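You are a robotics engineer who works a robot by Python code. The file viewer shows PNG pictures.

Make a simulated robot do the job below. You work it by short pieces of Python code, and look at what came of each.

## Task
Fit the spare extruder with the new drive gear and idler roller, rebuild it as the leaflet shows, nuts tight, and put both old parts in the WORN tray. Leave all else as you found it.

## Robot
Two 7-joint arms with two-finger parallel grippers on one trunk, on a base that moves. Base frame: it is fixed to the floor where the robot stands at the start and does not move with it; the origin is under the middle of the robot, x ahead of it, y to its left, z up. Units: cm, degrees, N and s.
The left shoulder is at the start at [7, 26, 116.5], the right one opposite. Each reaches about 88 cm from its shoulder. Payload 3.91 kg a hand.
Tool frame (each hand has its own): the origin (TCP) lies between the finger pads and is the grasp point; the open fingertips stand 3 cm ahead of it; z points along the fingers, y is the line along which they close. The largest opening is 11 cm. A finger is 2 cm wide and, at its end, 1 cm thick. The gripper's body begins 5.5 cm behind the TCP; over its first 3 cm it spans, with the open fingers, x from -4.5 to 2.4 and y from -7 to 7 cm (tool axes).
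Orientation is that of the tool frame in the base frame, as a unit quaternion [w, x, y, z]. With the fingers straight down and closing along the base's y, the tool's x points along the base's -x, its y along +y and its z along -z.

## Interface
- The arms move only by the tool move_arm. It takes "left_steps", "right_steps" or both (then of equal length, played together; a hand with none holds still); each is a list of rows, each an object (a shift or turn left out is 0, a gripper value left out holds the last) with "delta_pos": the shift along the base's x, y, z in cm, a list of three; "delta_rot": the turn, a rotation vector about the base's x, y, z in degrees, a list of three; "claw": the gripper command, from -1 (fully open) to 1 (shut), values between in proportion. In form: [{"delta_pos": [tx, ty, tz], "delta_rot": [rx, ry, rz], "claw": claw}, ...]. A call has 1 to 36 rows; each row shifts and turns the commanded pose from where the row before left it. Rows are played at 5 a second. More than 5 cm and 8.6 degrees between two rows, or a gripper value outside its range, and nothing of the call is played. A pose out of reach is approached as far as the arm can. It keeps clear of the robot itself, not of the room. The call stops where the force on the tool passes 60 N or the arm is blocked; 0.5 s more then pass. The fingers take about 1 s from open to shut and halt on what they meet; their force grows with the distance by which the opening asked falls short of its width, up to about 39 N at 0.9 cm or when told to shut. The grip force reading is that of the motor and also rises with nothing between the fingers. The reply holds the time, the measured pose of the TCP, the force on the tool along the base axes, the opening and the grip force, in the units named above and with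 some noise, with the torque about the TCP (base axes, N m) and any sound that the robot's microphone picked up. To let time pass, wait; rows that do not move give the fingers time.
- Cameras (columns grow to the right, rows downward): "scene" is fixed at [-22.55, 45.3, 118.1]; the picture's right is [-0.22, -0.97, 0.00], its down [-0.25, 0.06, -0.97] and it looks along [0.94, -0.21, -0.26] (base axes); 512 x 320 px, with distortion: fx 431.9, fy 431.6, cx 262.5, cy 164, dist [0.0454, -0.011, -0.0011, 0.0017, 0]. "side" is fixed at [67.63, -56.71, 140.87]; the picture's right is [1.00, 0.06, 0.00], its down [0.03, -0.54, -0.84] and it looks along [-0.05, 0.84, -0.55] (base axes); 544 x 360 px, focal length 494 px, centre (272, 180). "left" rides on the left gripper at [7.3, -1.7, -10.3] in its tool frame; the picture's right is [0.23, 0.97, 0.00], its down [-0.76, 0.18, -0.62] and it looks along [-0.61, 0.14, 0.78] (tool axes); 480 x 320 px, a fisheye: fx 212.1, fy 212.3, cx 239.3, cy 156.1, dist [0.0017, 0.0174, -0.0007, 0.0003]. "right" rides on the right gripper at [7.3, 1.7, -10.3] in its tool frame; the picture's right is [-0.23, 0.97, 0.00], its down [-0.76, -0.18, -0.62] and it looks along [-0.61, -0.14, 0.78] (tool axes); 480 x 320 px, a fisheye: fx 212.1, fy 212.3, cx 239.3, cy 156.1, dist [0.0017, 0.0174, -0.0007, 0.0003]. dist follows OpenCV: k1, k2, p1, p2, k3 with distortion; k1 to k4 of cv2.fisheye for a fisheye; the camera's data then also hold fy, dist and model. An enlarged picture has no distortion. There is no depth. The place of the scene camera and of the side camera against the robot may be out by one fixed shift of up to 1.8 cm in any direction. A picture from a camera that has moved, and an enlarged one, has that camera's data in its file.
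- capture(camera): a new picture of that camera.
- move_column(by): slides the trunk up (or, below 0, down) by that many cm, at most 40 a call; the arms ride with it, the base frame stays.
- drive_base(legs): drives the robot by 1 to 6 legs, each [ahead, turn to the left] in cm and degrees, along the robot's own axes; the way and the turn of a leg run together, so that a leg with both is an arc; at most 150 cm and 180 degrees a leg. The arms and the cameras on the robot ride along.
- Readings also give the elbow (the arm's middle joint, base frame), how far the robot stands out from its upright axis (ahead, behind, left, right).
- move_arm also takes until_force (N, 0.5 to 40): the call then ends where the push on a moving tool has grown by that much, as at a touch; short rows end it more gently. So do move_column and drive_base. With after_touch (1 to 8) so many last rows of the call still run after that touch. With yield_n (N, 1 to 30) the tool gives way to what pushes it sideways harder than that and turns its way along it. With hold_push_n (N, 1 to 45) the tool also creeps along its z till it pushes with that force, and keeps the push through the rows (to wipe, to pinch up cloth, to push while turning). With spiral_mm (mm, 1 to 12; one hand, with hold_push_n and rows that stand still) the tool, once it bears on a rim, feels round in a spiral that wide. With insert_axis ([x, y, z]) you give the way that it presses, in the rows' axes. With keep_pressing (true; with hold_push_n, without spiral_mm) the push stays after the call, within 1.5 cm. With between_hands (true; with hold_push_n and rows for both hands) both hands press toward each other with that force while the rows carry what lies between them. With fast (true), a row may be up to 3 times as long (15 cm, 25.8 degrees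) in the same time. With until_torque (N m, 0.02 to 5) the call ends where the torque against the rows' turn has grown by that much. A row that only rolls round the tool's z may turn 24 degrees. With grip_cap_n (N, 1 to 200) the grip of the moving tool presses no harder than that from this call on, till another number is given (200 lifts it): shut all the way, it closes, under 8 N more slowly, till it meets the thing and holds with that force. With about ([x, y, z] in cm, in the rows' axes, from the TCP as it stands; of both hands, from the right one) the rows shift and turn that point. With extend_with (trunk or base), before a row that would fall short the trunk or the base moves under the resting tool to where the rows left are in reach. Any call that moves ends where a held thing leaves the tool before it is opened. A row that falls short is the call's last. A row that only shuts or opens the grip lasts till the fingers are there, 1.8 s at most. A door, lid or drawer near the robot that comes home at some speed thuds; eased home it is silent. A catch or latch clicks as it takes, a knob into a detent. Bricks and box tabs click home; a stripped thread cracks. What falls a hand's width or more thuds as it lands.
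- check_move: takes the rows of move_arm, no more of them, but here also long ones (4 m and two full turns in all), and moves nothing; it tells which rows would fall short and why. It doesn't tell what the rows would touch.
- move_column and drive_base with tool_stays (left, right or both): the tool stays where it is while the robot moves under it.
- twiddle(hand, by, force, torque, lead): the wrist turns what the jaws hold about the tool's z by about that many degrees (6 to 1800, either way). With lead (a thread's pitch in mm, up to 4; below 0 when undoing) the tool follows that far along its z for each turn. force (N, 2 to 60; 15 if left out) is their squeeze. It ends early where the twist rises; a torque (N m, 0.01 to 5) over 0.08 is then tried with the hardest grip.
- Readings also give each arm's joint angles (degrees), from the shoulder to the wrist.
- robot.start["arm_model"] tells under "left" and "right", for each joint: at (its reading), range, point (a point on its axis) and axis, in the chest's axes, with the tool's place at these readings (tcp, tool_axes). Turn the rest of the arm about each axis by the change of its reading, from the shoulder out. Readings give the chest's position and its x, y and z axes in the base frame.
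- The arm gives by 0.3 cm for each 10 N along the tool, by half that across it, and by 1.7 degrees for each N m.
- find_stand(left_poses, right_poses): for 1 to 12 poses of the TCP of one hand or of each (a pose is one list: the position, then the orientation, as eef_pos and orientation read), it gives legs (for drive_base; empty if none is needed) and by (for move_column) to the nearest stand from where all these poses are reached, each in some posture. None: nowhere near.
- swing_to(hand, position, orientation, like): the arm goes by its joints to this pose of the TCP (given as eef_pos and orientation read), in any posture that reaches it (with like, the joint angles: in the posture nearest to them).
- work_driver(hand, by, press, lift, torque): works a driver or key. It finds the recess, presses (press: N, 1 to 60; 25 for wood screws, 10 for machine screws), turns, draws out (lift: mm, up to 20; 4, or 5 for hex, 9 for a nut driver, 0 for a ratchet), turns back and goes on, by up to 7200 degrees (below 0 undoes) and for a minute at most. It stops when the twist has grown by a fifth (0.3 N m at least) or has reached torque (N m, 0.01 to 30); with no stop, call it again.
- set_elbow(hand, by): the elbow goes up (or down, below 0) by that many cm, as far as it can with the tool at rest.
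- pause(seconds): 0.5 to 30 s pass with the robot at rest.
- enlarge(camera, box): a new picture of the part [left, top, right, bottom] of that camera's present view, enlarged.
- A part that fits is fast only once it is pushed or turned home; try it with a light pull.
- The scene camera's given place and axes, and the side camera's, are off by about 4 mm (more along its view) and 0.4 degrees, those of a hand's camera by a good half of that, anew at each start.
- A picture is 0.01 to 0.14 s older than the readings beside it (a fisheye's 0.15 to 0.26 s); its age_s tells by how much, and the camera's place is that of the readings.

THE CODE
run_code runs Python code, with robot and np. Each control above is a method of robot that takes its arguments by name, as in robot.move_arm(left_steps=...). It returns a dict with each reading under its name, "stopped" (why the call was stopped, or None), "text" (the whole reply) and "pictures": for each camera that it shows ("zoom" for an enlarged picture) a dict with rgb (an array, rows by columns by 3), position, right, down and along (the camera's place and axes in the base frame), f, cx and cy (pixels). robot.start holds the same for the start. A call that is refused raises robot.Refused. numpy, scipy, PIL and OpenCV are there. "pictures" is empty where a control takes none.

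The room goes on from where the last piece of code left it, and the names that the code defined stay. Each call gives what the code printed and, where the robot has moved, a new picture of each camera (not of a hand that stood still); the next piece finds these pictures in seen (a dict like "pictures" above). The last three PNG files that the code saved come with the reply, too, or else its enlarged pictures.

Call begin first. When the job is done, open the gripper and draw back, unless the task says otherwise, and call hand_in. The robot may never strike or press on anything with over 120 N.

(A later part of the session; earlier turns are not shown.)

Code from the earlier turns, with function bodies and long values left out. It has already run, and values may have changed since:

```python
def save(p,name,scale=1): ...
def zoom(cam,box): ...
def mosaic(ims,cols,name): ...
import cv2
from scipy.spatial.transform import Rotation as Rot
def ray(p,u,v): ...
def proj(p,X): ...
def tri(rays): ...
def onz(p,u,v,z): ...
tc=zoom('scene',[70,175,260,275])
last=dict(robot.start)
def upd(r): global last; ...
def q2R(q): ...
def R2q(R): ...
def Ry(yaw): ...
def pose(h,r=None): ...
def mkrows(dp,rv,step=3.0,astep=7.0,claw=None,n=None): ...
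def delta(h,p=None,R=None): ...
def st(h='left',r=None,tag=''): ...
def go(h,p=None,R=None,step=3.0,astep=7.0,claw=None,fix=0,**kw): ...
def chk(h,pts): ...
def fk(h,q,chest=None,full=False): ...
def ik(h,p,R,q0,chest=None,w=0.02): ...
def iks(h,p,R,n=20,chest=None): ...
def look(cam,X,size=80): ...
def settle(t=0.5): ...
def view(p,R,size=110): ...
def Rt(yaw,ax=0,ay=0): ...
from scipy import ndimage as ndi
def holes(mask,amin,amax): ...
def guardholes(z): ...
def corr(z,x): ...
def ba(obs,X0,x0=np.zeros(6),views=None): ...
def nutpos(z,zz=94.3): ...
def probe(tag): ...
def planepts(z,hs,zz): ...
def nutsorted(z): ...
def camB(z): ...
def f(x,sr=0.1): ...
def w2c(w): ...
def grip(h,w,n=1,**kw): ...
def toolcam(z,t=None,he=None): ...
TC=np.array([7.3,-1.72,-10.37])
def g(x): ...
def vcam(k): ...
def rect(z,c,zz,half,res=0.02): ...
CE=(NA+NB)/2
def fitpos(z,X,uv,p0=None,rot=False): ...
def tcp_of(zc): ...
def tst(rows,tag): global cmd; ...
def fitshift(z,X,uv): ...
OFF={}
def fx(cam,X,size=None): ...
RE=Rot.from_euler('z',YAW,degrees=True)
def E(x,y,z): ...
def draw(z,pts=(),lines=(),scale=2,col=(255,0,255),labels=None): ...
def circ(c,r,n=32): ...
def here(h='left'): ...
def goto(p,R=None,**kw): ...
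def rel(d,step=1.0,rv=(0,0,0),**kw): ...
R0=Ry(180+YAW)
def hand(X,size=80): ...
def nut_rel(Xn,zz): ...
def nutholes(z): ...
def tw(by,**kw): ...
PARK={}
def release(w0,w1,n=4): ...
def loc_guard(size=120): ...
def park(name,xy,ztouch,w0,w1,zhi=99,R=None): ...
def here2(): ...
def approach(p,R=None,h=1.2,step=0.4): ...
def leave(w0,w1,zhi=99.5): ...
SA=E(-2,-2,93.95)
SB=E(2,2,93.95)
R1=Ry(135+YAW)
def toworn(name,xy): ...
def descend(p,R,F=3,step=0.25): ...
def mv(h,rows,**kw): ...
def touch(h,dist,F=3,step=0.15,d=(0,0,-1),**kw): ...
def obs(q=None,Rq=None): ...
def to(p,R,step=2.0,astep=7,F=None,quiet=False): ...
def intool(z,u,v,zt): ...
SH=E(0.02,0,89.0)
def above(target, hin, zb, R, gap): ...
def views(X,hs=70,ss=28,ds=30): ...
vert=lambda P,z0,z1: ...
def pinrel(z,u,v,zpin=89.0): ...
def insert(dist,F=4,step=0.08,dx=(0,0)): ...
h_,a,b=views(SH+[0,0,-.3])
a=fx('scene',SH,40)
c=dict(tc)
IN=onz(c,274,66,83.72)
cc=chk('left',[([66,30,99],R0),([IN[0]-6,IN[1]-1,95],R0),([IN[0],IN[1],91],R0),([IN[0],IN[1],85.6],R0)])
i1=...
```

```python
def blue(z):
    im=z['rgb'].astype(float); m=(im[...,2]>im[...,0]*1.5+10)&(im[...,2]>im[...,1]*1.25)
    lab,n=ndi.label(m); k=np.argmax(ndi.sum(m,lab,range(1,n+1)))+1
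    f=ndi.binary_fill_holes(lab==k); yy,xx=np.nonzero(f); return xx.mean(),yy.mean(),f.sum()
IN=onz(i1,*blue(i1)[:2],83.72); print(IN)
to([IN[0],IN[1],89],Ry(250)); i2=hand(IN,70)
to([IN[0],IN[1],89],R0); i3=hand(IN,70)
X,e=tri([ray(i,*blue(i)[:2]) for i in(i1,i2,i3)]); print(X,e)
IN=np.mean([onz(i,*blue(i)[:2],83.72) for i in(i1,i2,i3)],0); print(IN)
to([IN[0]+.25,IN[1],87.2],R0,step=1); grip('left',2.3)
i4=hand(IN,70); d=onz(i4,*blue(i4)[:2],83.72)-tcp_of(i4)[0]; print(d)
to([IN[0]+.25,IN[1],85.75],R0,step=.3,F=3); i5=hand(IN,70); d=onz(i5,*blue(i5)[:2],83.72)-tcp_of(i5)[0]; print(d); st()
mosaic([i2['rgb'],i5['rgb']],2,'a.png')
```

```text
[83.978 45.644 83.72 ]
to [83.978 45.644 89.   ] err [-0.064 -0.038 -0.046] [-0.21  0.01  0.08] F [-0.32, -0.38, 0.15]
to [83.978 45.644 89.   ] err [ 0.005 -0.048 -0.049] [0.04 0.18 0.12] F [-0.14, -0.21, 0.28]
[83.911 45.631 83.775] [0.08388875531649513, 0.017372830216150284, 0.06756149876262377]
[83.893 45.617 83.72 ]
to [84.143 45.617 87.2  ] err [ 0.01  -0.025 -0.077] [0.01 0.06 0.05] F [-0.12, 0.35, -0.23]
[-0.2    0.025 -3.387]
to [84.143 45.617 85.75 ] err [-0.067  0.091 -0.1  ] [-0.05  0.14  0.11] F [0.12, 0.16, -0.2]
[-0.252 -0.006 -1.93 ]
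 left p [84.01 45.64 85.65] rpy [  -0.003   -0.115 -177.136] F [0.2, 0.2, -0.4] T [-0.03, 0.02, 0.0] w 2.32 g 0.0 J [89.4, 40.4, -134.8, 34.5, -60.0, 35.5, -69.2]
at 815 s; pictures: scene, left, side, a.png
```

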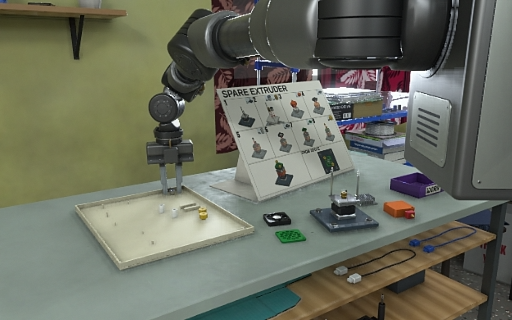

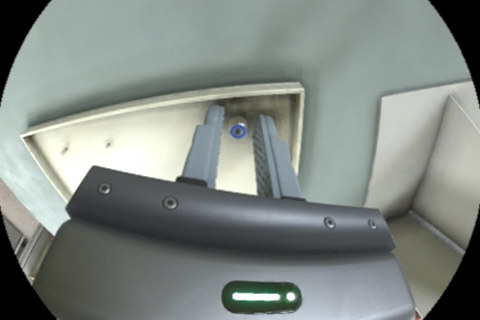

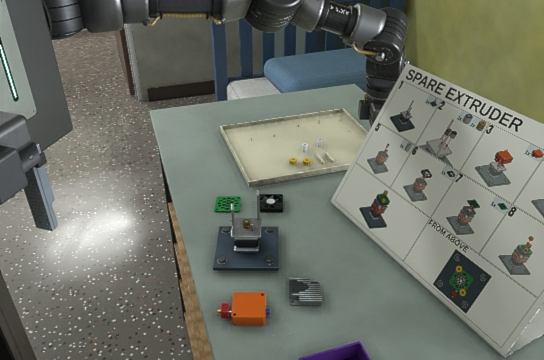

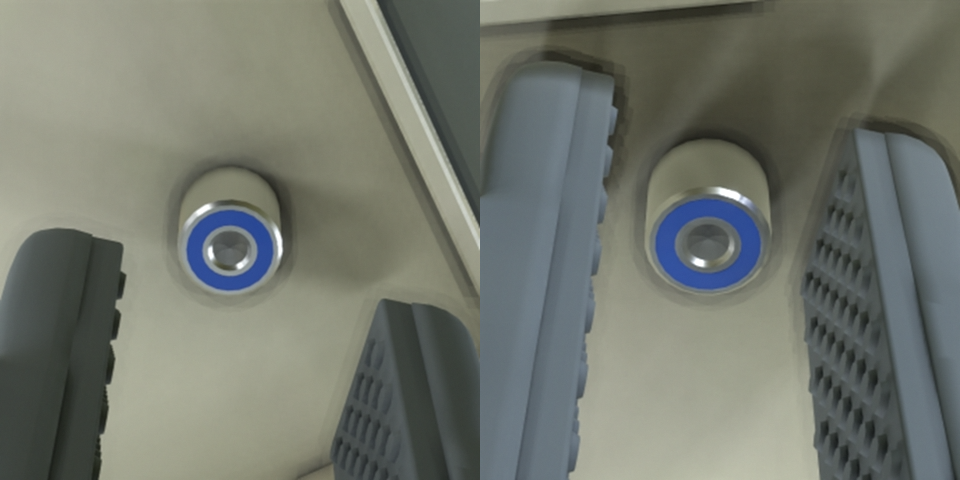

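```python
r=mv('left',[{'claw':1},{},{}],grip_cap_n=15); st()
r=touch('left',1.5,4,0.1,d=(0,0,1)); settle(); obs()
i6=hand(IN+[0,0,1.5],70); hi=intool(i6,*blue(i6)[:2],1.95); print(hi,blue(i6))
if 1.1<last['left_width']<1.35:
    rel([0,0,4]); to([76,44,97],R0,quiet=True); to([64,26,99.5],R1,quiet=True)
    PN=E(1.03,-0.99,89.0)
    to(above(PN,hi,2.95,R1,7.5),R1); to(above(PN,hi,2.95,R1,3.5),R1,step=.5,F=3); to(above(PN,hi,2.95,R1,1.5),R1,step=.4,F=3); to(above(PN,hi,2.95,R1,0.45),R1,step=.2,F=3)
    h_,a,b=views(PN+[0,0,.3]); print(intool(h_,*blue(h_)[:2],1.95))
    mosaic([h_['rgb'],draw(a,lines=[vert(PN,88,91)],scale=1),draw(b,lines=[vert(PN,88,91)],scale=1),i6['rgb']],2,'a.png')
```

```text
left p [84.04 45.66 85.7 ] rpy [  -0.003   -0.115 -177.136] F [0.0, -0.1, 0.0] T [0.0, 0.01, -0.01] w 1.23 g 14.3 J [89.5, 40.4, -134.9, 34.5, -60.1, 35.6, -69.3]
[-0.226  0.008  1.95 ] (np.float64(243.83729993041058), np.float64(241.71050800278357), np.int64(7185))
to [59.492  9.035 99.45 ] err [-0.04   0.024 -0.136] [-0.17 -0.18 -0.13] F [-0.08, 0.23, 0.08]
to [59.492  9.035 95.45 ] err [-0.028 -0.16   0.051] [-0.23 -0.11 -0.23] F [-0.42, 0.39, -0.16]
to [59.492  9.035 93.45 ] err [-0.049 -0.084  0.053] [-0.18 -0.2  -0.09] F [0.1, 0.06, -0.36]
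to [59.492  9.035 92.4  ] err [ 0.006 -0.014  0.039] [0.06 0.03 0.03] F [0.27, 0.11, -0.48]
[-0.226  0.01   1.95 ]
at 837 s; pictures: scene, left, side, a.png
```

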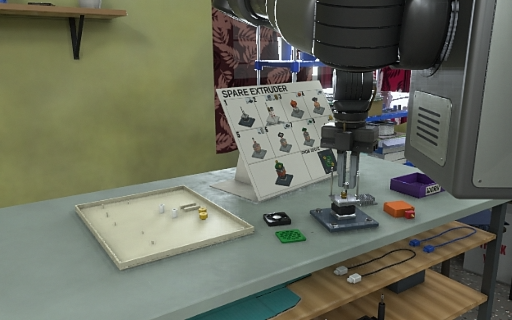

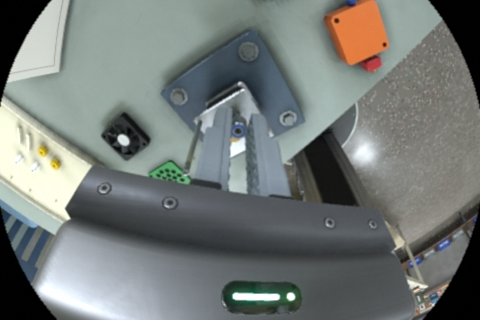

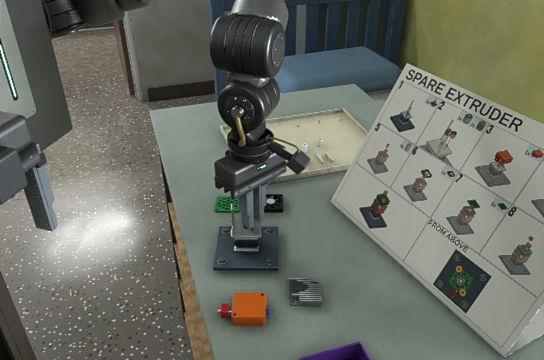

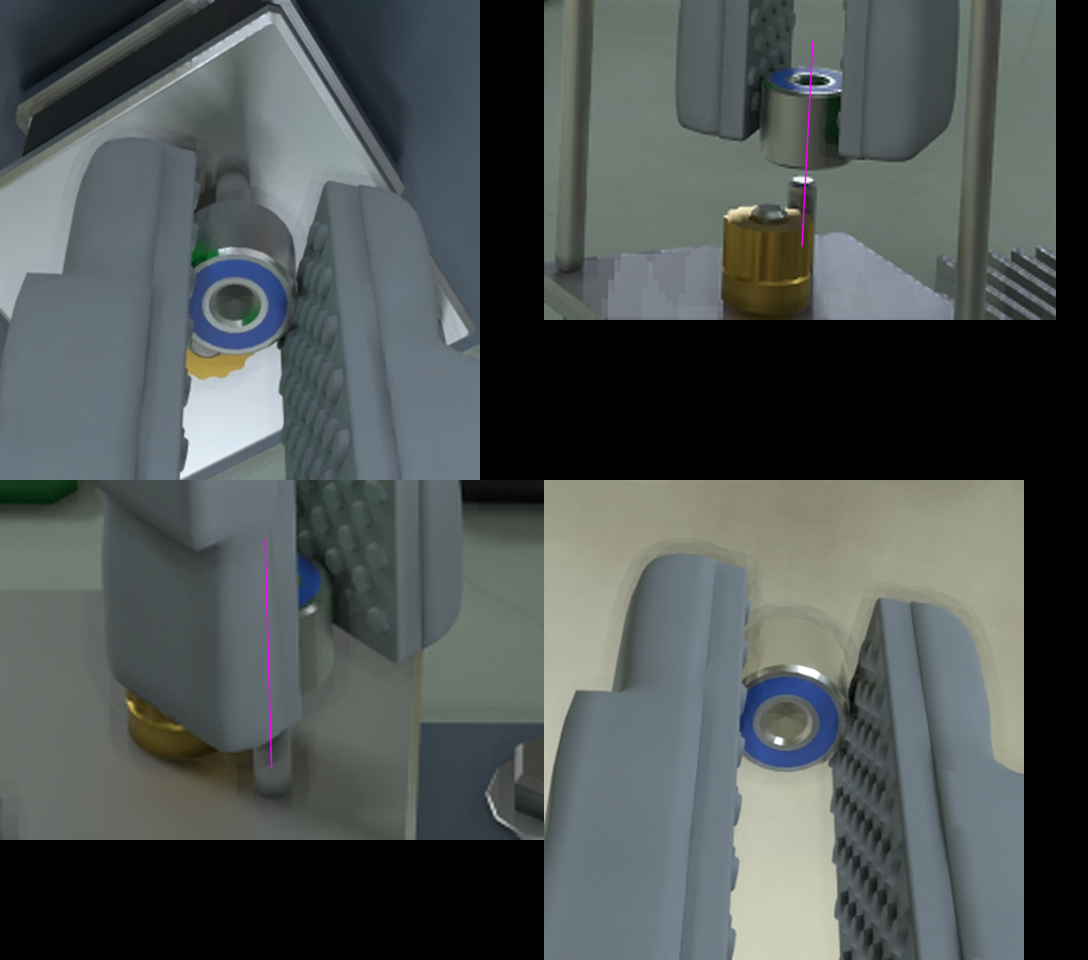

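```python
mv('left',[{'delta_pos':[-0.05,0.08,-0.15]},{}]); settle()
h0,a0,b0=views(PN+[0,0,.3])
r=insert(2.0,4,0.056)
h_,a,b=views(PN+[0,0,.3])
mosaic([a0['rgb'],b0['rgb'],a['rgb'],b['rgb'],h_['rgb']],2,'a.png')
```

```text
STOPPED: stopped in row 28 (left hand): the force on the tool changed by as much as was asked; the 
at [59.439  9.008 90.685] F [0.09, 0.04, 0.53] T [0.02, 0.01, -0.03] w 1.23
at 845 s; pictures: scene, left, side, a.png
```

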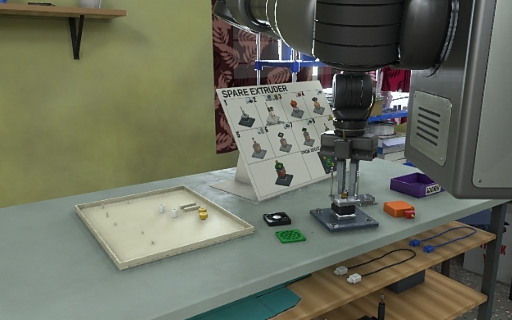

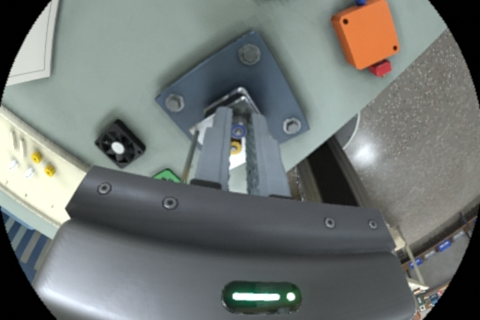

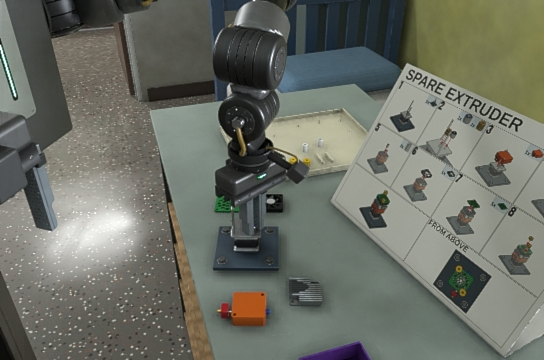

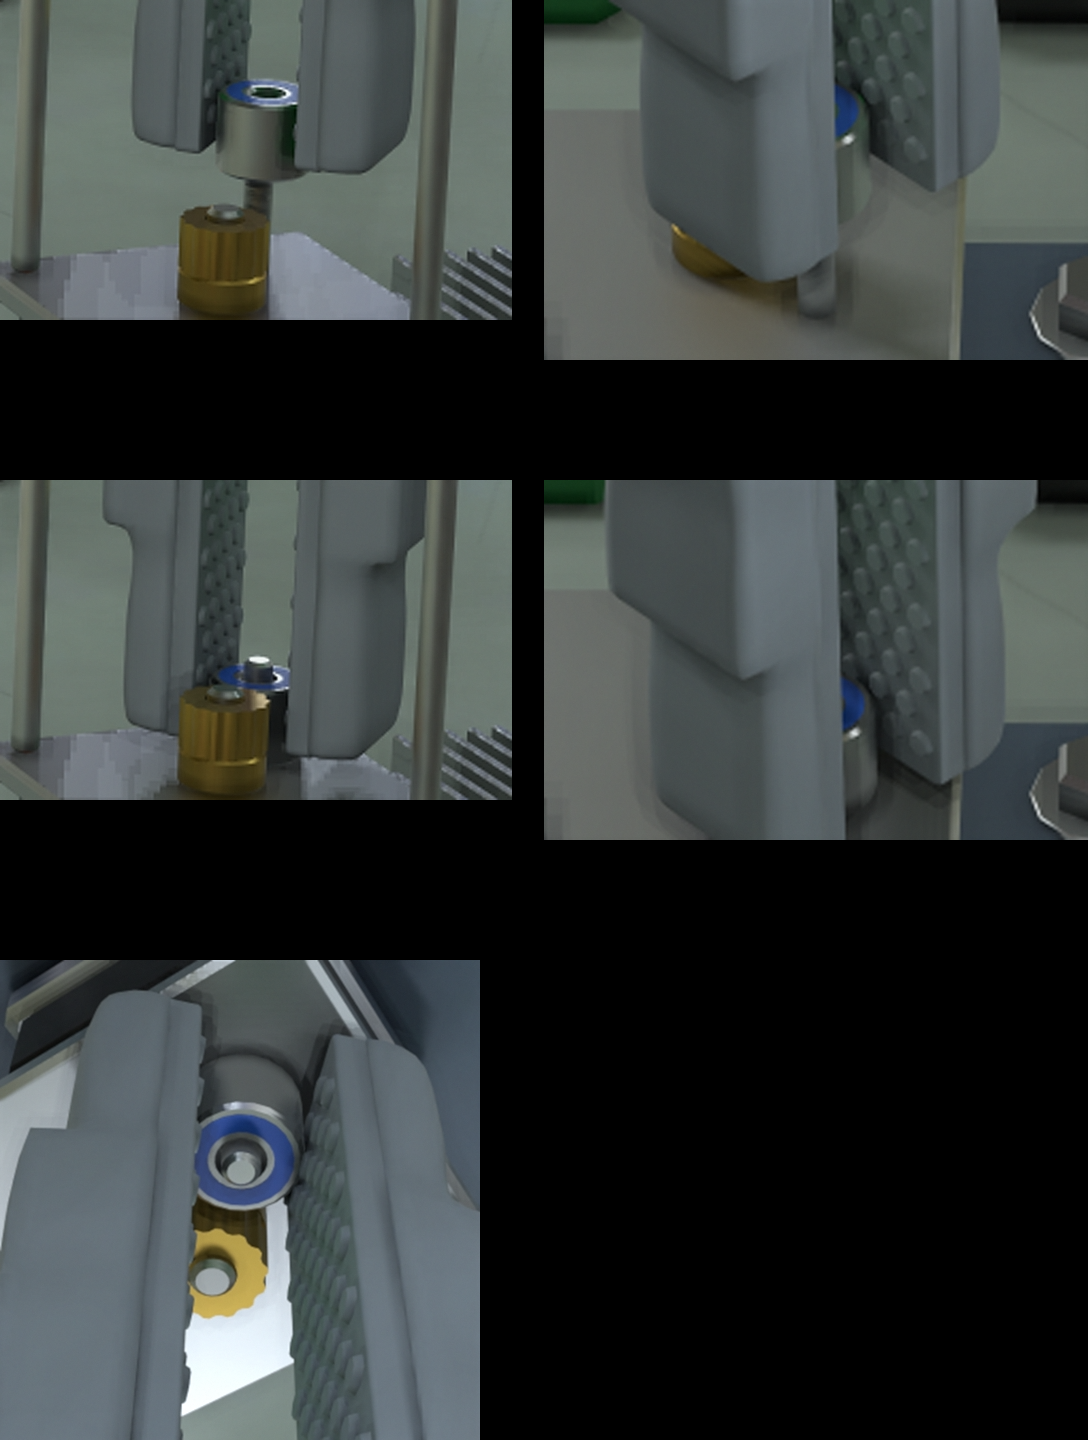

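```python
grip('left',2.0); r=touch('left',6.6,4,0.3,d=(0,0,1)); rel([0,0,2.3]); settle(); a=fx('scene',SH,36); b=fx('side',SH,40)
print(PARK)
P=PARK['ho']; to([P[0],P[1],99],R0,quiet=True); grip('left',6.4); to(P+[0,0,3.2],R0); z=hand(P-[0,0,1],130)
mosaic([a['rgb'],b['rgb'],z['rgb']],2,'a.png')
def darkhole(z,X,r=0.26,thr=0.55):
    # centre of the dark hole near the 3-D point X, in picture z
    u,v=proj(z,X)[0]; dist=np.dot(np.array(X)-z['position'],z['along']); rp=z['f']*r/dist; R_=int(rp*1.75)+1
    u0,v0=int(round(u)),int(round(v)); g=z['rgb'].astype(float).max(2)
    yy,xx=np.mgrid[:g.shape[0],:g.shape[1]]
    for it in range(3):
        d=np.hypot(xx-u,yy-v); ring=(d>rp*1.25)&(d<rp*1.6); top=np.median(g[ring])
        m=(d<rp*1.6)&(g<top*thr+0)
        lab,n=ndi.label(m)
        if n==0: return None
        k=np.argmax(ndi.sum(m,lab,range(1,n+1)))+1; m=ndi.binary_fill_holes(lab==k); u,v=xx[m].mean(),yy[m].mean()
    return u,v,np.sqrt(m.sum()/np.pi)*dist/z['f']
def part_holes(z,c,zt,thr=0.7):
    out=[]
    for s in(-1,1):
        X=np.array([c[0],c[1],zt])+RE.apply([2*s,2*s,0]); h=darkhole(z,X,thr=thr); out.append((onz(z,h[0],h[1],zt),h))
    A,B=out[0][0],out[1][0]
    return (A+B)/2,np.degrees(np.arctan2(*(B-A)[[1,0]]))-45,np.linalg.norm(B-A),[o[1] for o in out]
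print(part_holes(z,P,84.1))
```

```text
{'nutA': array([65.49, 39.42, 85.51]), 'nutB': array([68.53, 39.41, 85.68]), 'guard': array([52.95, 23.64, 85.08]), 'fan': array([61.52, 24.08, 85.06]), 'spA': array([67.98, 45.55, 86.54]), 'spB': array([71.52, 48.25, 86.62]), 'hs': array([68.37,  0.41, 85.23]), 'ho': array([60.04, -4.16, 85.28]), 'oldI': array([ 73.85, -16.02,  85.72]), 'oldG': array([ 71.8 , -16.26,  85.6 ])}
to [60.04 -4.16 88.48] err [-0.007 -0.031  0.047] [ 0.24  0.1  -0.03] F [0.0, 0.12, -0.02]
(array([60.117, -4.092, 84.1  ]), np.float64(3.0253799925949565), np.float64(5.668398475837079), [(np.float64(296.2605363984674), np.float64(335.9808429118774), np.float64(0.2318565690248638)), (np.float64(163.9189189189189), np.float64(144.84234234234233), np.float64(0.2511086706795508))])
at 857 s; pictures: scene, left, side, a.png
```

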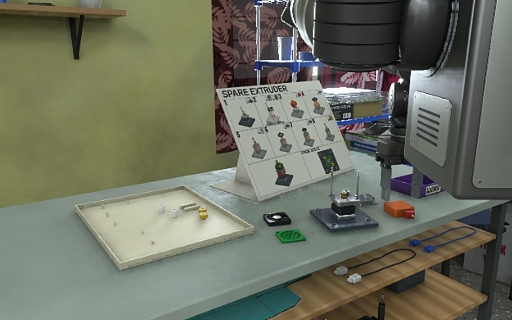

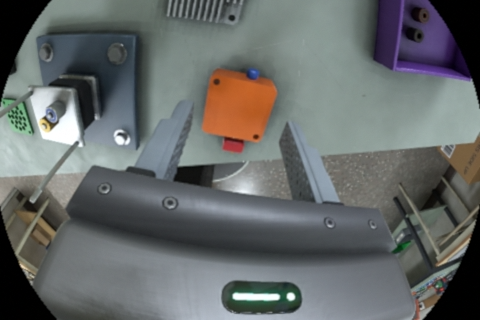

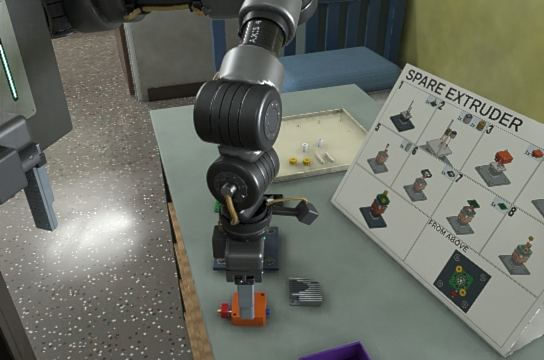

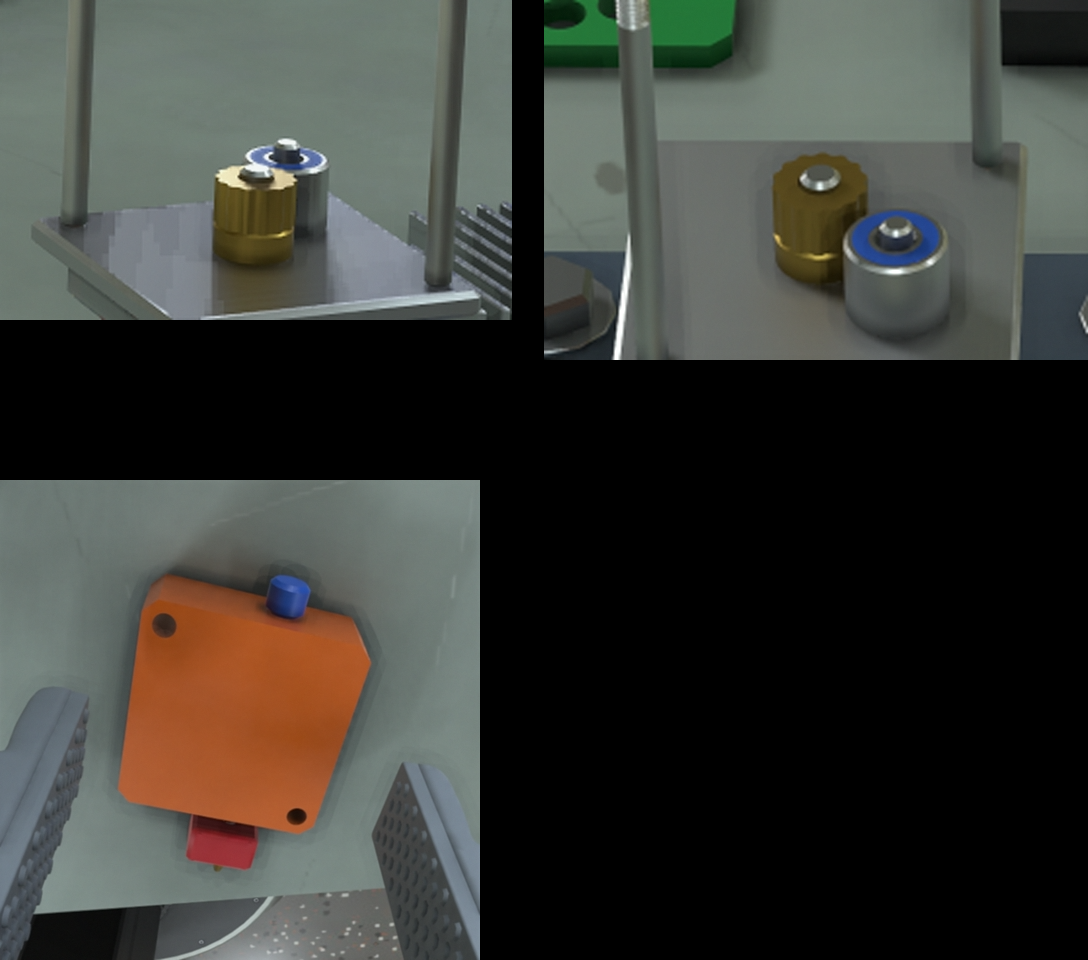

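```python
def studline(z,S_,z0,z1):
    # lateral offset (cm, along the picture's horizontal) of the stud seen in z against its projected axis
    v=np.array(S_)-z['position']; lat=np.cross([v[0],v[1],0],[0,0,1]); lat/=np.linalg.norm(lat)
    s=np.arange(-0.5,0.501,0.005); zs=np.linspace(z0,z1,30)
    P=np.array([[S_[0]+lat[0]*t,S_[1]+lat[1]*t,q] for q in zs for t in s]); uv=proj(z,P).astype(np.float32).reshape(len(zs),len(s),2)
    im=cv2.remap(z['rgb'],uv[...,0],uv[...,1],cv2.INTER_CUBIC).astype(float).mean(0)
    return s,im,lat
ims=[]
for cam in('scene','side'):
    for S_ in(SA,SB):
        z=fx(cam,S_-[0,0,.8],30 if cam=='scene' else 32)
        L=[]
        s,im,lat=studline(z,S_,92,92.7)
        for t in(-.2,.2): L.append([S_+lat*t-[0,0,2.2],S_+lat*t-[0,0,1.2]]); L.append([S_+lat*t+[0,0,.1],S_+lat*t+[0,0,.4]])
        ims.append(draw(z,[S_],L,scale=1)[:320,130:400])
mosaic([cv2.resize(i,None,fx=1.5,fy=1.5,interpolation=cv2.INTER_CUBIC) for i in ims],2,'a.png')
c0=part_holes(hand(P-[0,0,1],130),P,84.1)[0]
to([c0[0],c0[1],85.25],R0,step=.5,F=3); grip('left',5.4); r=mv('left',[{'claw':1},{},{}],grip_cap_n=28); st()
rel([0,0,2],.5); settle(); obs()
def inhand(ztool,size=140,thr=0.7):
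    p,R=here2(); z=hand(p-[0,0,ztool],size); c=toolcam(z,TC); out=[]
    for it in range(2):
        out=[]
        for s in(-1,1):
            h=darkhole(c,[2*s,-2*s,ztool],thr=thr); out.append(onz(c,h[0],h[1],ztool))
        A,B=out; L=np.linalg.norm(B-A)
        if it==0: z0=ztool; L0=L; ztool=c['position'][2]+(ztool-c['position'][2])*5.657/L
    d=B-A; print('in hand: centre',(A+B)/2,'yaw',round(np.degrees(np.arctan2(-d[1],d[0]))-45,2),'span at nominal depth',round(L0,3)); return (A+B)/2,np.degrees(np.arctan2(-d[1],d[0]))-45,z
hc,hy,z=inhand(1.15)
```

```text
to [60.116 -4.092 85.25 ] err [-0.058  0.145  0.104] [-0.33 -0.12  0.03] F [-0.5, -0.15, -0.05]
 left p [59.99 -4.1  85.42] rpy [   0.344   -0.008 -177.25 ] F [0.5, -0.6, -0.1] T [0.01, -0.01, -0.01] w 4.93 g 25.2 J [95.1, 7.0, -118.4, 101.9, -61.5, -0.8, 20.0]
in hand: centre [ 0.043 -0.017  1.137] yaw 0.06 span at nominal depth 5.663
at 864 s; pictures: scene, left, side, a.png
```

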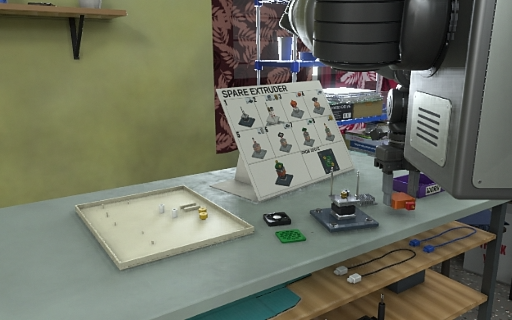

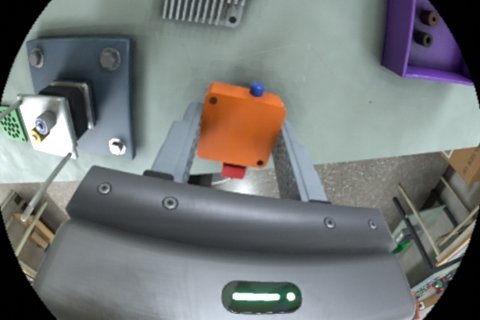

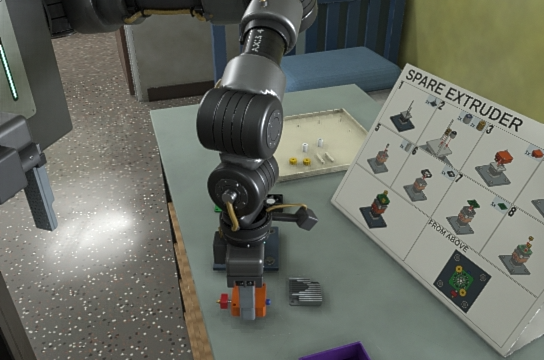

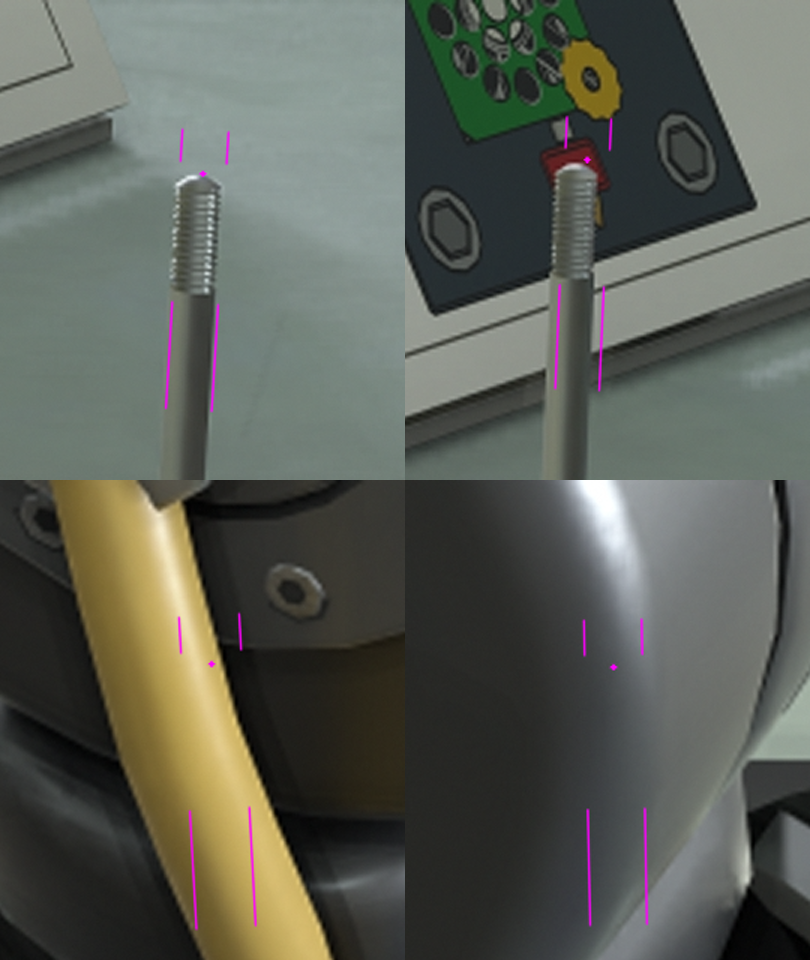

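```python
CT=np.array([CE[0],CE[1],93.95])
def lat_of(z,S_):
    v=np.array(S_)-z['position']; l=np.cross([v[0],v[1],0],[0,0,1]); return l/np.linalg.norm(l)
def fixhole(cam,X,thr=0.7,r=0.26):
    z=fx(cam,X,34); res=0.01; im=rect(z,X,X[2],0.9,res); g=im.astype(float).max(2); n=g.shape[0]; yy,xx=np.mgrid[:n,:n]; u=v=(n-1)/2; rp=r/res
    for it in range(3):
        d=np.hypot(xx-u,yy-v); top=np.median(g[(d>rp*1.2)&(d<rp*1.55)]); m=(d<rp*1.5)&(g<top*thr); lab,k=ndi.label(m)
        if k==0: return None,z,im
        m=ndi.binary_fill_holes(lab==np.argmax(ndi.sum(m,lab,range(1,k+1)))+1); u,v=xx[m].mean(),yy[m].mean()
    P=np.array([X[0]-(v-(n-1)/2)*res,X[1]-(u-(n-1)/2)*res,X[2]]); return P,z,im
LOFF={'scene':-0.03,'side':0.035}
def offsetA(zt,thr=0.7):
    X=np.array([SA[0],SA[1],zt]); A=[];b=[];ims=[]
    for cam in('scene','side'):
        P,z,im=fixhole(cam,X,thr); l=lat_of(z,SA); A.append(l[:2]); b.append(np.dot(P-X,l)-LOFF[cam] if P is not None else np.nan)
        o=l*LOFF[cam]; ims.append(draw(z,[P] if P is not None else [],[vert(SA+o,93,zt+.6)],scale=1))
    d=np.linalg.solve(np.array(A),np.array(b)); print('hole A minus stud A',d,'lat',np.round(b,3)); return d,ims
def hover(hc,hy,thick,gap=0.4):
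    R=Rot.from_euler('z',-hy,degrees=True)*R0; zb=hc[2]+thick
    p=here(); to([p[0],p[1],100],R,quiet=True); to(above(CT,hc,zb,R,3.0),R,quiet=True); to(above(CT,hc,zb,R,1.4),R,step=.5); to(above(CT,hc,zb,R,gap),R,step=.25,F=3); return R
RH=hover(hc,hy,1.9)
d,ims=offsetA(93.95+0.4+1.9); mosaic(ims,2,'a.png')
```

```text
to [58.199 10.099 98.387] err [0.073 0.084 0.039] [0.18 0.07 0.12] F [0.06, -0.06, -0.36]
to [58.199 10.099 97.387] err [-0.04   0.253  0.062] [ 0.19  0.13 -0.01] F [0.0, 0.03, -0.29]
hole A minus stud A [-0.068  0.163] lat [-0.117 -0.041]
at 872 s; pictures: scene, left, side, a.png
```

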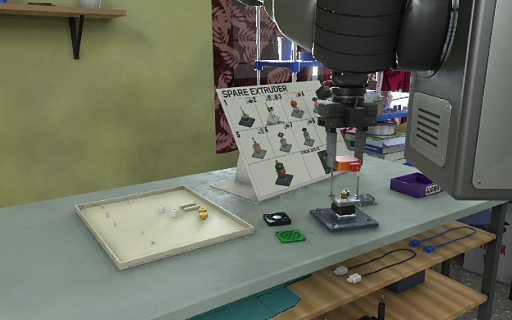

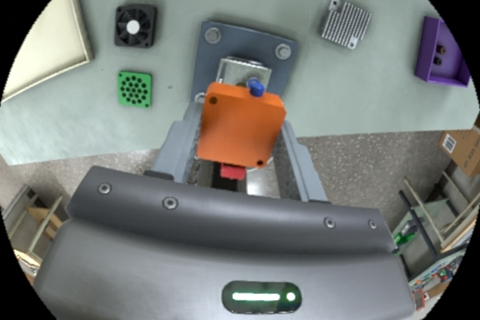

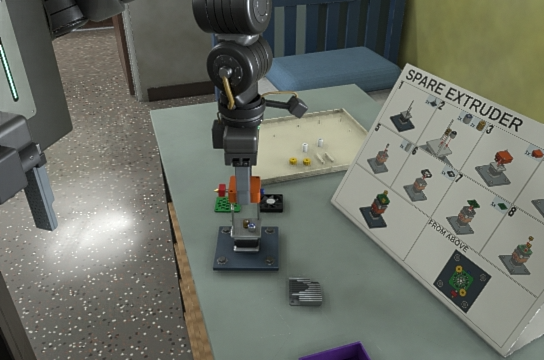

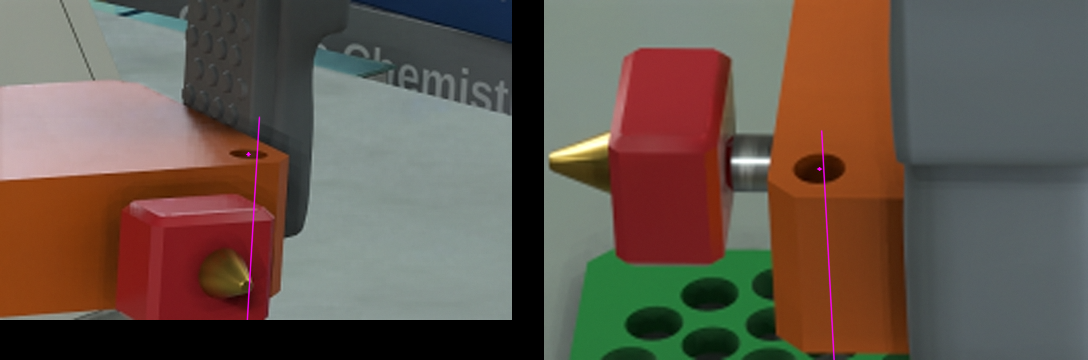

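```python
def trim(ztop_tool,thr=0.7,tol=0.055,n=4,fn=None):
    for i in range(n):
        zt=here2()[0][2]-ztop_tool; d,ims=(fn or offsetA)(zt,thr)
        if not np.all(np.isfinite(d)) or np.linalg.norm(d)>0.4: print('bad measure'); return False,ims
        if np.linalg.norm(d)<tol: return True,ims
        mv('left',[{'delta_pos':[-0.8*d[0],-0.8*d[1],-0.03]},{}]); settle()
    d,ims=(fn or offsetA)(here2()[0][2]-ztop_tool,thr); return np.linalg.norm(d)<0.09,ims
ok,ims=trim(hc[2])
if ok:
    r=insert(1.2,4,0.05)
    d,ims2=offsetA(here2()[0][2]-hc[2]); mosaic(ims+[fx('scene',CT,60)['rgb'],fx('side',CT,60)['rgb']],2,'a.png')
```

```text
hole A minus stud A [-0.069  0.162] lat [-0.116 -0.042]
hole A minus stud A [ 0.013 -0.066] lat [0.053 0.002]
hole A minus stud A [0.046 0.047] lat [-0.062  0.053]
hole A minus stud A [-0.04  -0.043] lat [ 0.056 -0.046]
hole A minus stud A [ 0.067 -0.056] lat [0.022 0.057]
at [58.171 10.117 96.054] F [0.0, 0.3, -0.61] T [-0.01, 0.01, 0.02] w 4.93
hole A minus stud A [0.021 0.015] lat [-0.022  0.023]
at 882 s; pictures: scene, left, side, a.png
```

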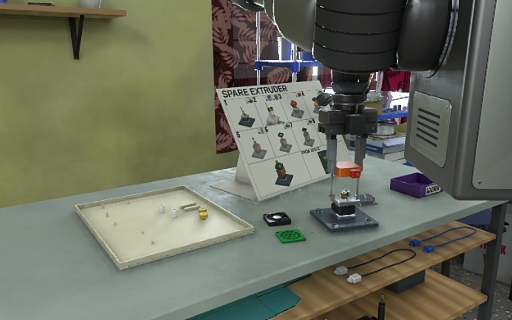

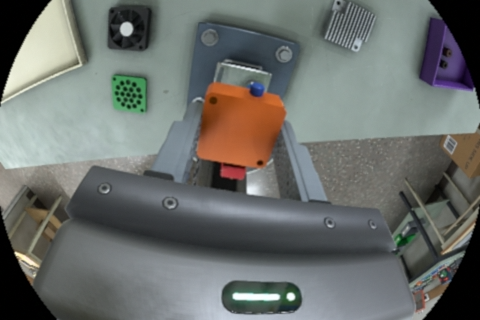

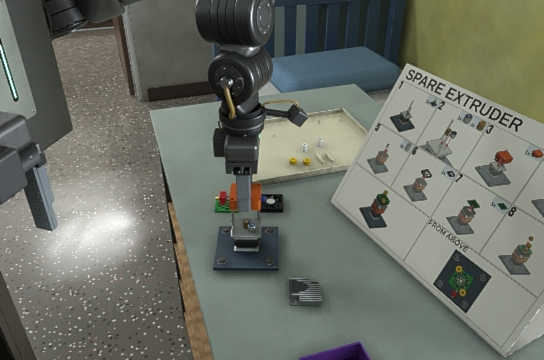

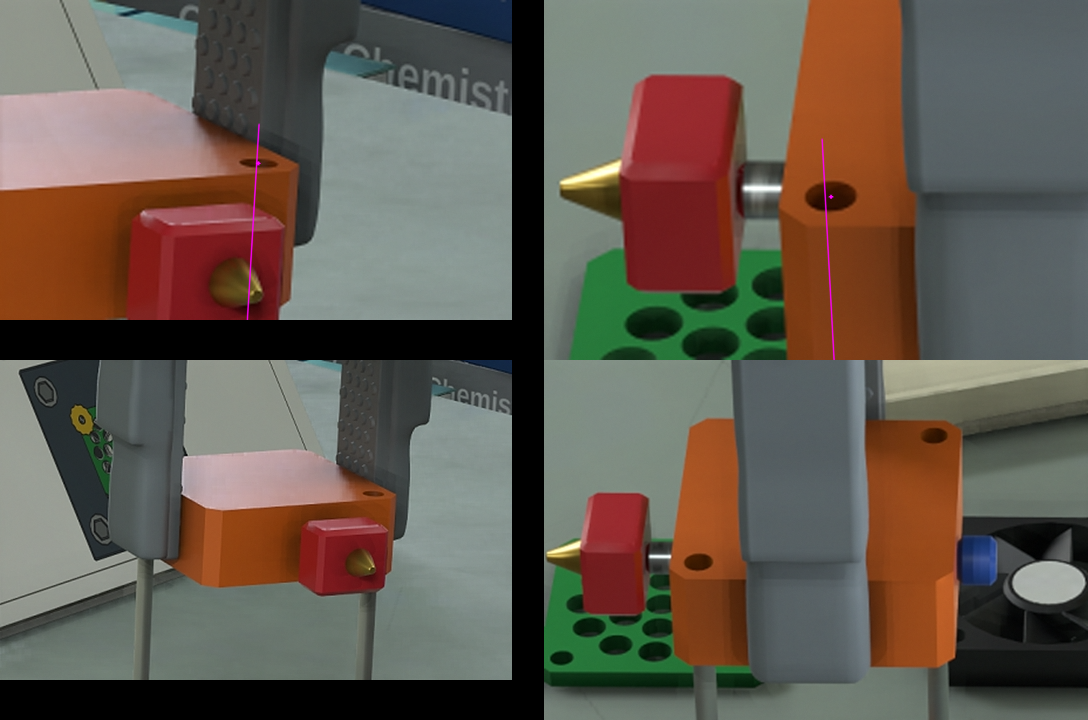

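```python
r=insert(3.6,6,0.15)
if not r['stopped']: r=insert(2.1,6,0.07)
mosaic([hand(E(0,0,89.5),150)['rgb'],fx('scene',E(0,0,89),60)['rgb'],fx('side',E(0,0,89),70)['rgb']],2,'a.png')
```

```text
at [58.165 10.169 92.511] F [0.22, -0.02, -0.71] T [0.02, -0.01, 0.03] w 4.93
STOPPED: stopped in row 29 (left hand): the force on the tool changed by as much as was asked; the 
at [58.389 10.099 90.664] F [0.02, 0.37, 0.72] T [-0.02, -0.04, 0.03] w 4.93
at 895 s; pictures: scene, left, side, a.png
```

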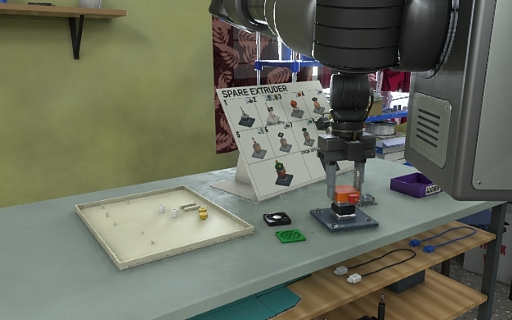

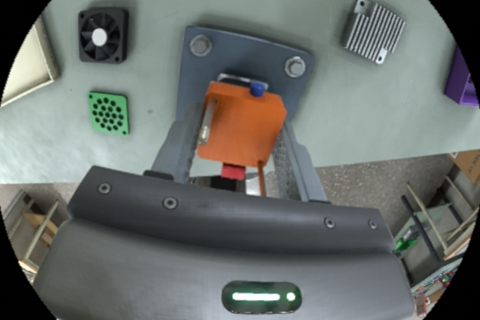

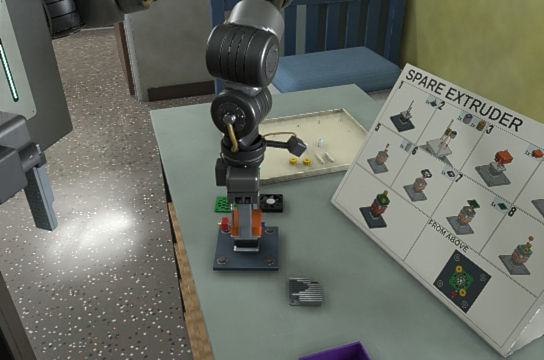

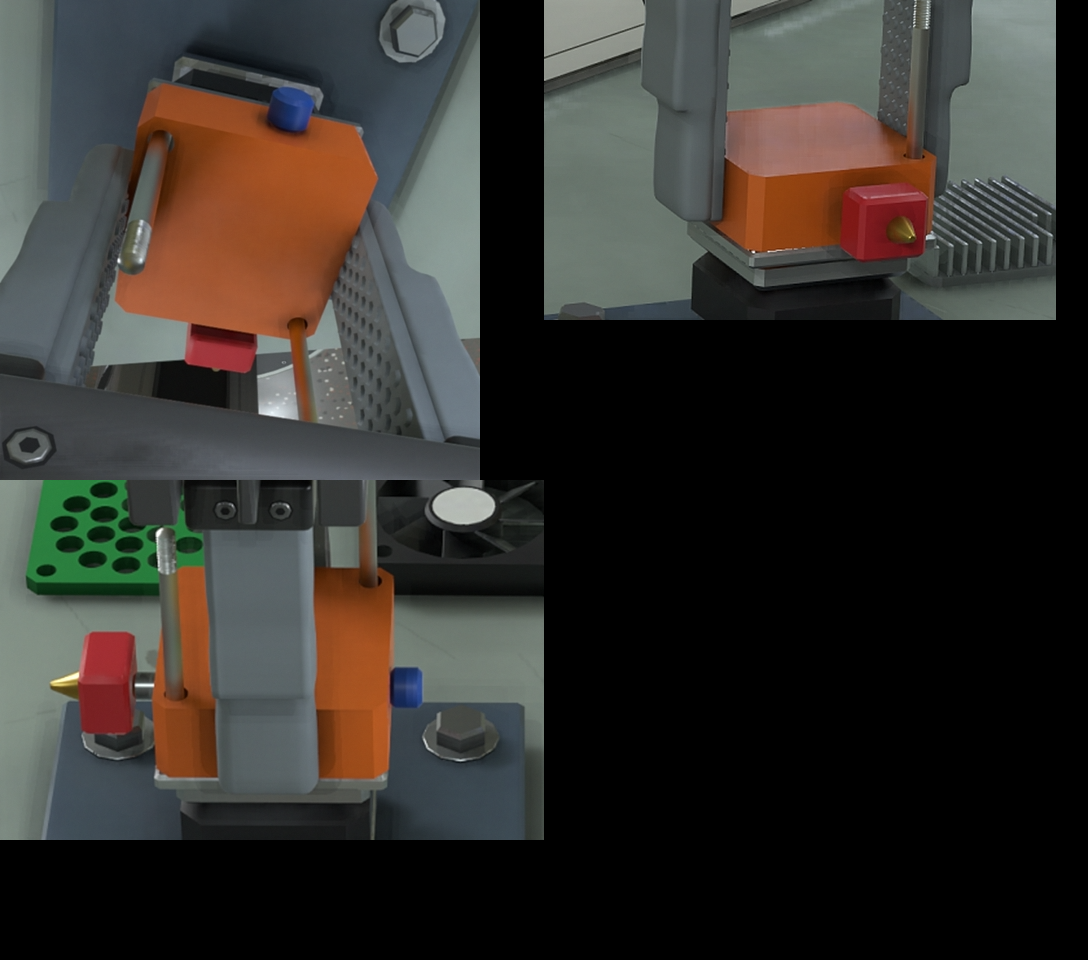

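```python
def up_from_stack(w0,w1):
    release(w0,w1); q=here(); touch('left',max(0.5,97.2-q[2]),4,0.35,d=(0,0,1)); rel([0,0,2.3]); settle(); obs()
up_from_stack(4.95,6.2)
P=PARK['hs']; to([P[0],P[1],99.5],R0,quiet=True); to(P+[0,0,2.6],R0); z=hand(P-[0,0,2.5],120)
ph=part_holes(z,P,82.5); print(ph)
mosaic([draw(z,[onz(z,h[0],h[1],82.5) for h in ph[3]],scale=1),rect(z,P,82.5,3.4,.014)],2,'a.png')
```

```text
to [68.37  0.41 87.83] err [-0.114  0.235  0.013] [-0.02 -0.04  0.04] F [0.06, -0.08, 0.29]
(array([68.486,  0.402, 82.5  ]), np.float64(2.9323444427677217), np.float64(5.695558393001926), [(np.float64(298.55775577557756), np.float64(340.6831683168317), np.float64(0.23873933546451886)), (np.float64(163.8352490421456), np.float64(136.4463601532567), np.float64(0.2620472008852219))])
at 907 s; pictures: scene, left, side, a.png
```

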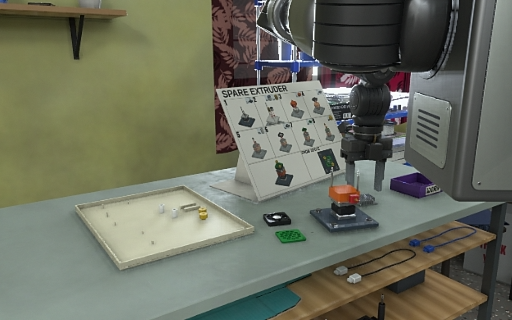

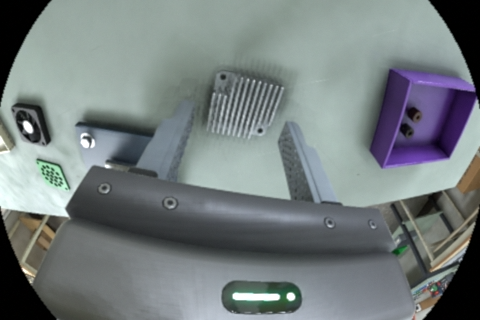

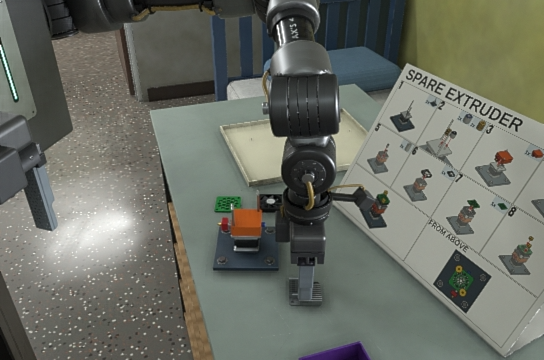

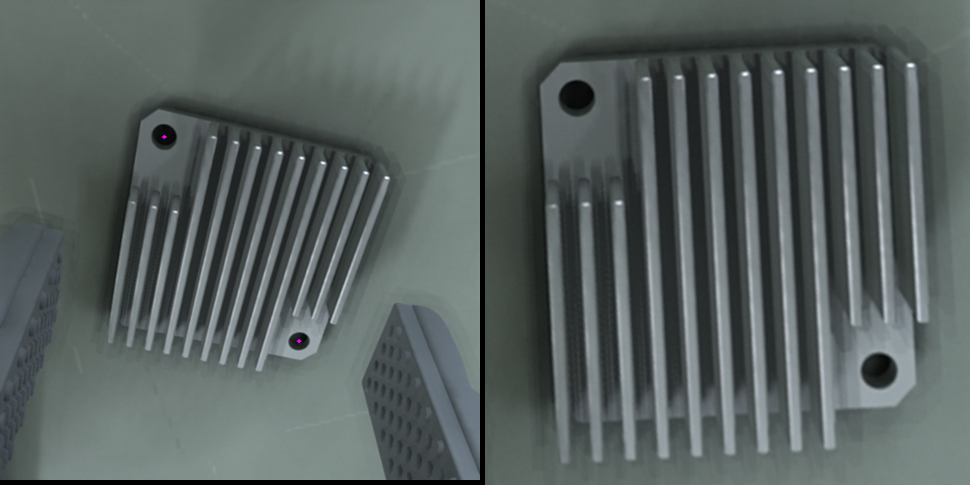

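```python
c0=ph[0]; to([c0[0]-0.03,c0[1],85.12],R0,step=.4,F=3); grip('left',5.4); r=mv('left',[{'claw':1},{},{}],grip_cap_n=28); st()
zt=here2()[0][2]-82.5
hc,hy,z=inhand(zt)
rel([0,0,2],.5); settle(); obs()
z2=hand(here()-[0,0,zt],140)
hc[2]=(hc[2]+zt)/2
RH=hover(hc,hy,0.3)
d,ims=offsetA(here2()[0][2]-hc[2]); mosaic(ims+[z['rgb'],hand(here()-[0,0,zt],140)['rgb']],2,'a.png')
```

```text
to [68.456  0.402 85.12 ] err [ 0.022  0.024 -0.054] [-0.   -0.07 -0.02] F [0.15, 0.05, -0.04]
 left p [68.42  0.31 84.98] rpy [  -0.112    0.117 -177.136] F [0.9, 0.1, -0.7] T [0.0, -0.03, 0.01] w 4.89 g 22.0 J [94.8, 13.5, -119.7, 90.0, -61.4, 4.6, 3.0]
in hand: centre [ 0.    -0.028  2.47 ] yaw -0.16 span at nominal depth 5.674
to [58.243 10.09  98.139] err [-0.09   0.012  0.062] [ 0.06  0.04 -0.18] F [0.16, -0.35, -0.26]
to [58.243 10.09  97.139] err [-0.04  -0.063 -0.055] [ 0.03 -0.01  0.34] F [0.01, 0.25, -0.86]
hole A minus stud A [nan nan] lat [  nan -0.03]
at 922 s; pictures: scene, left, side, a.png
```

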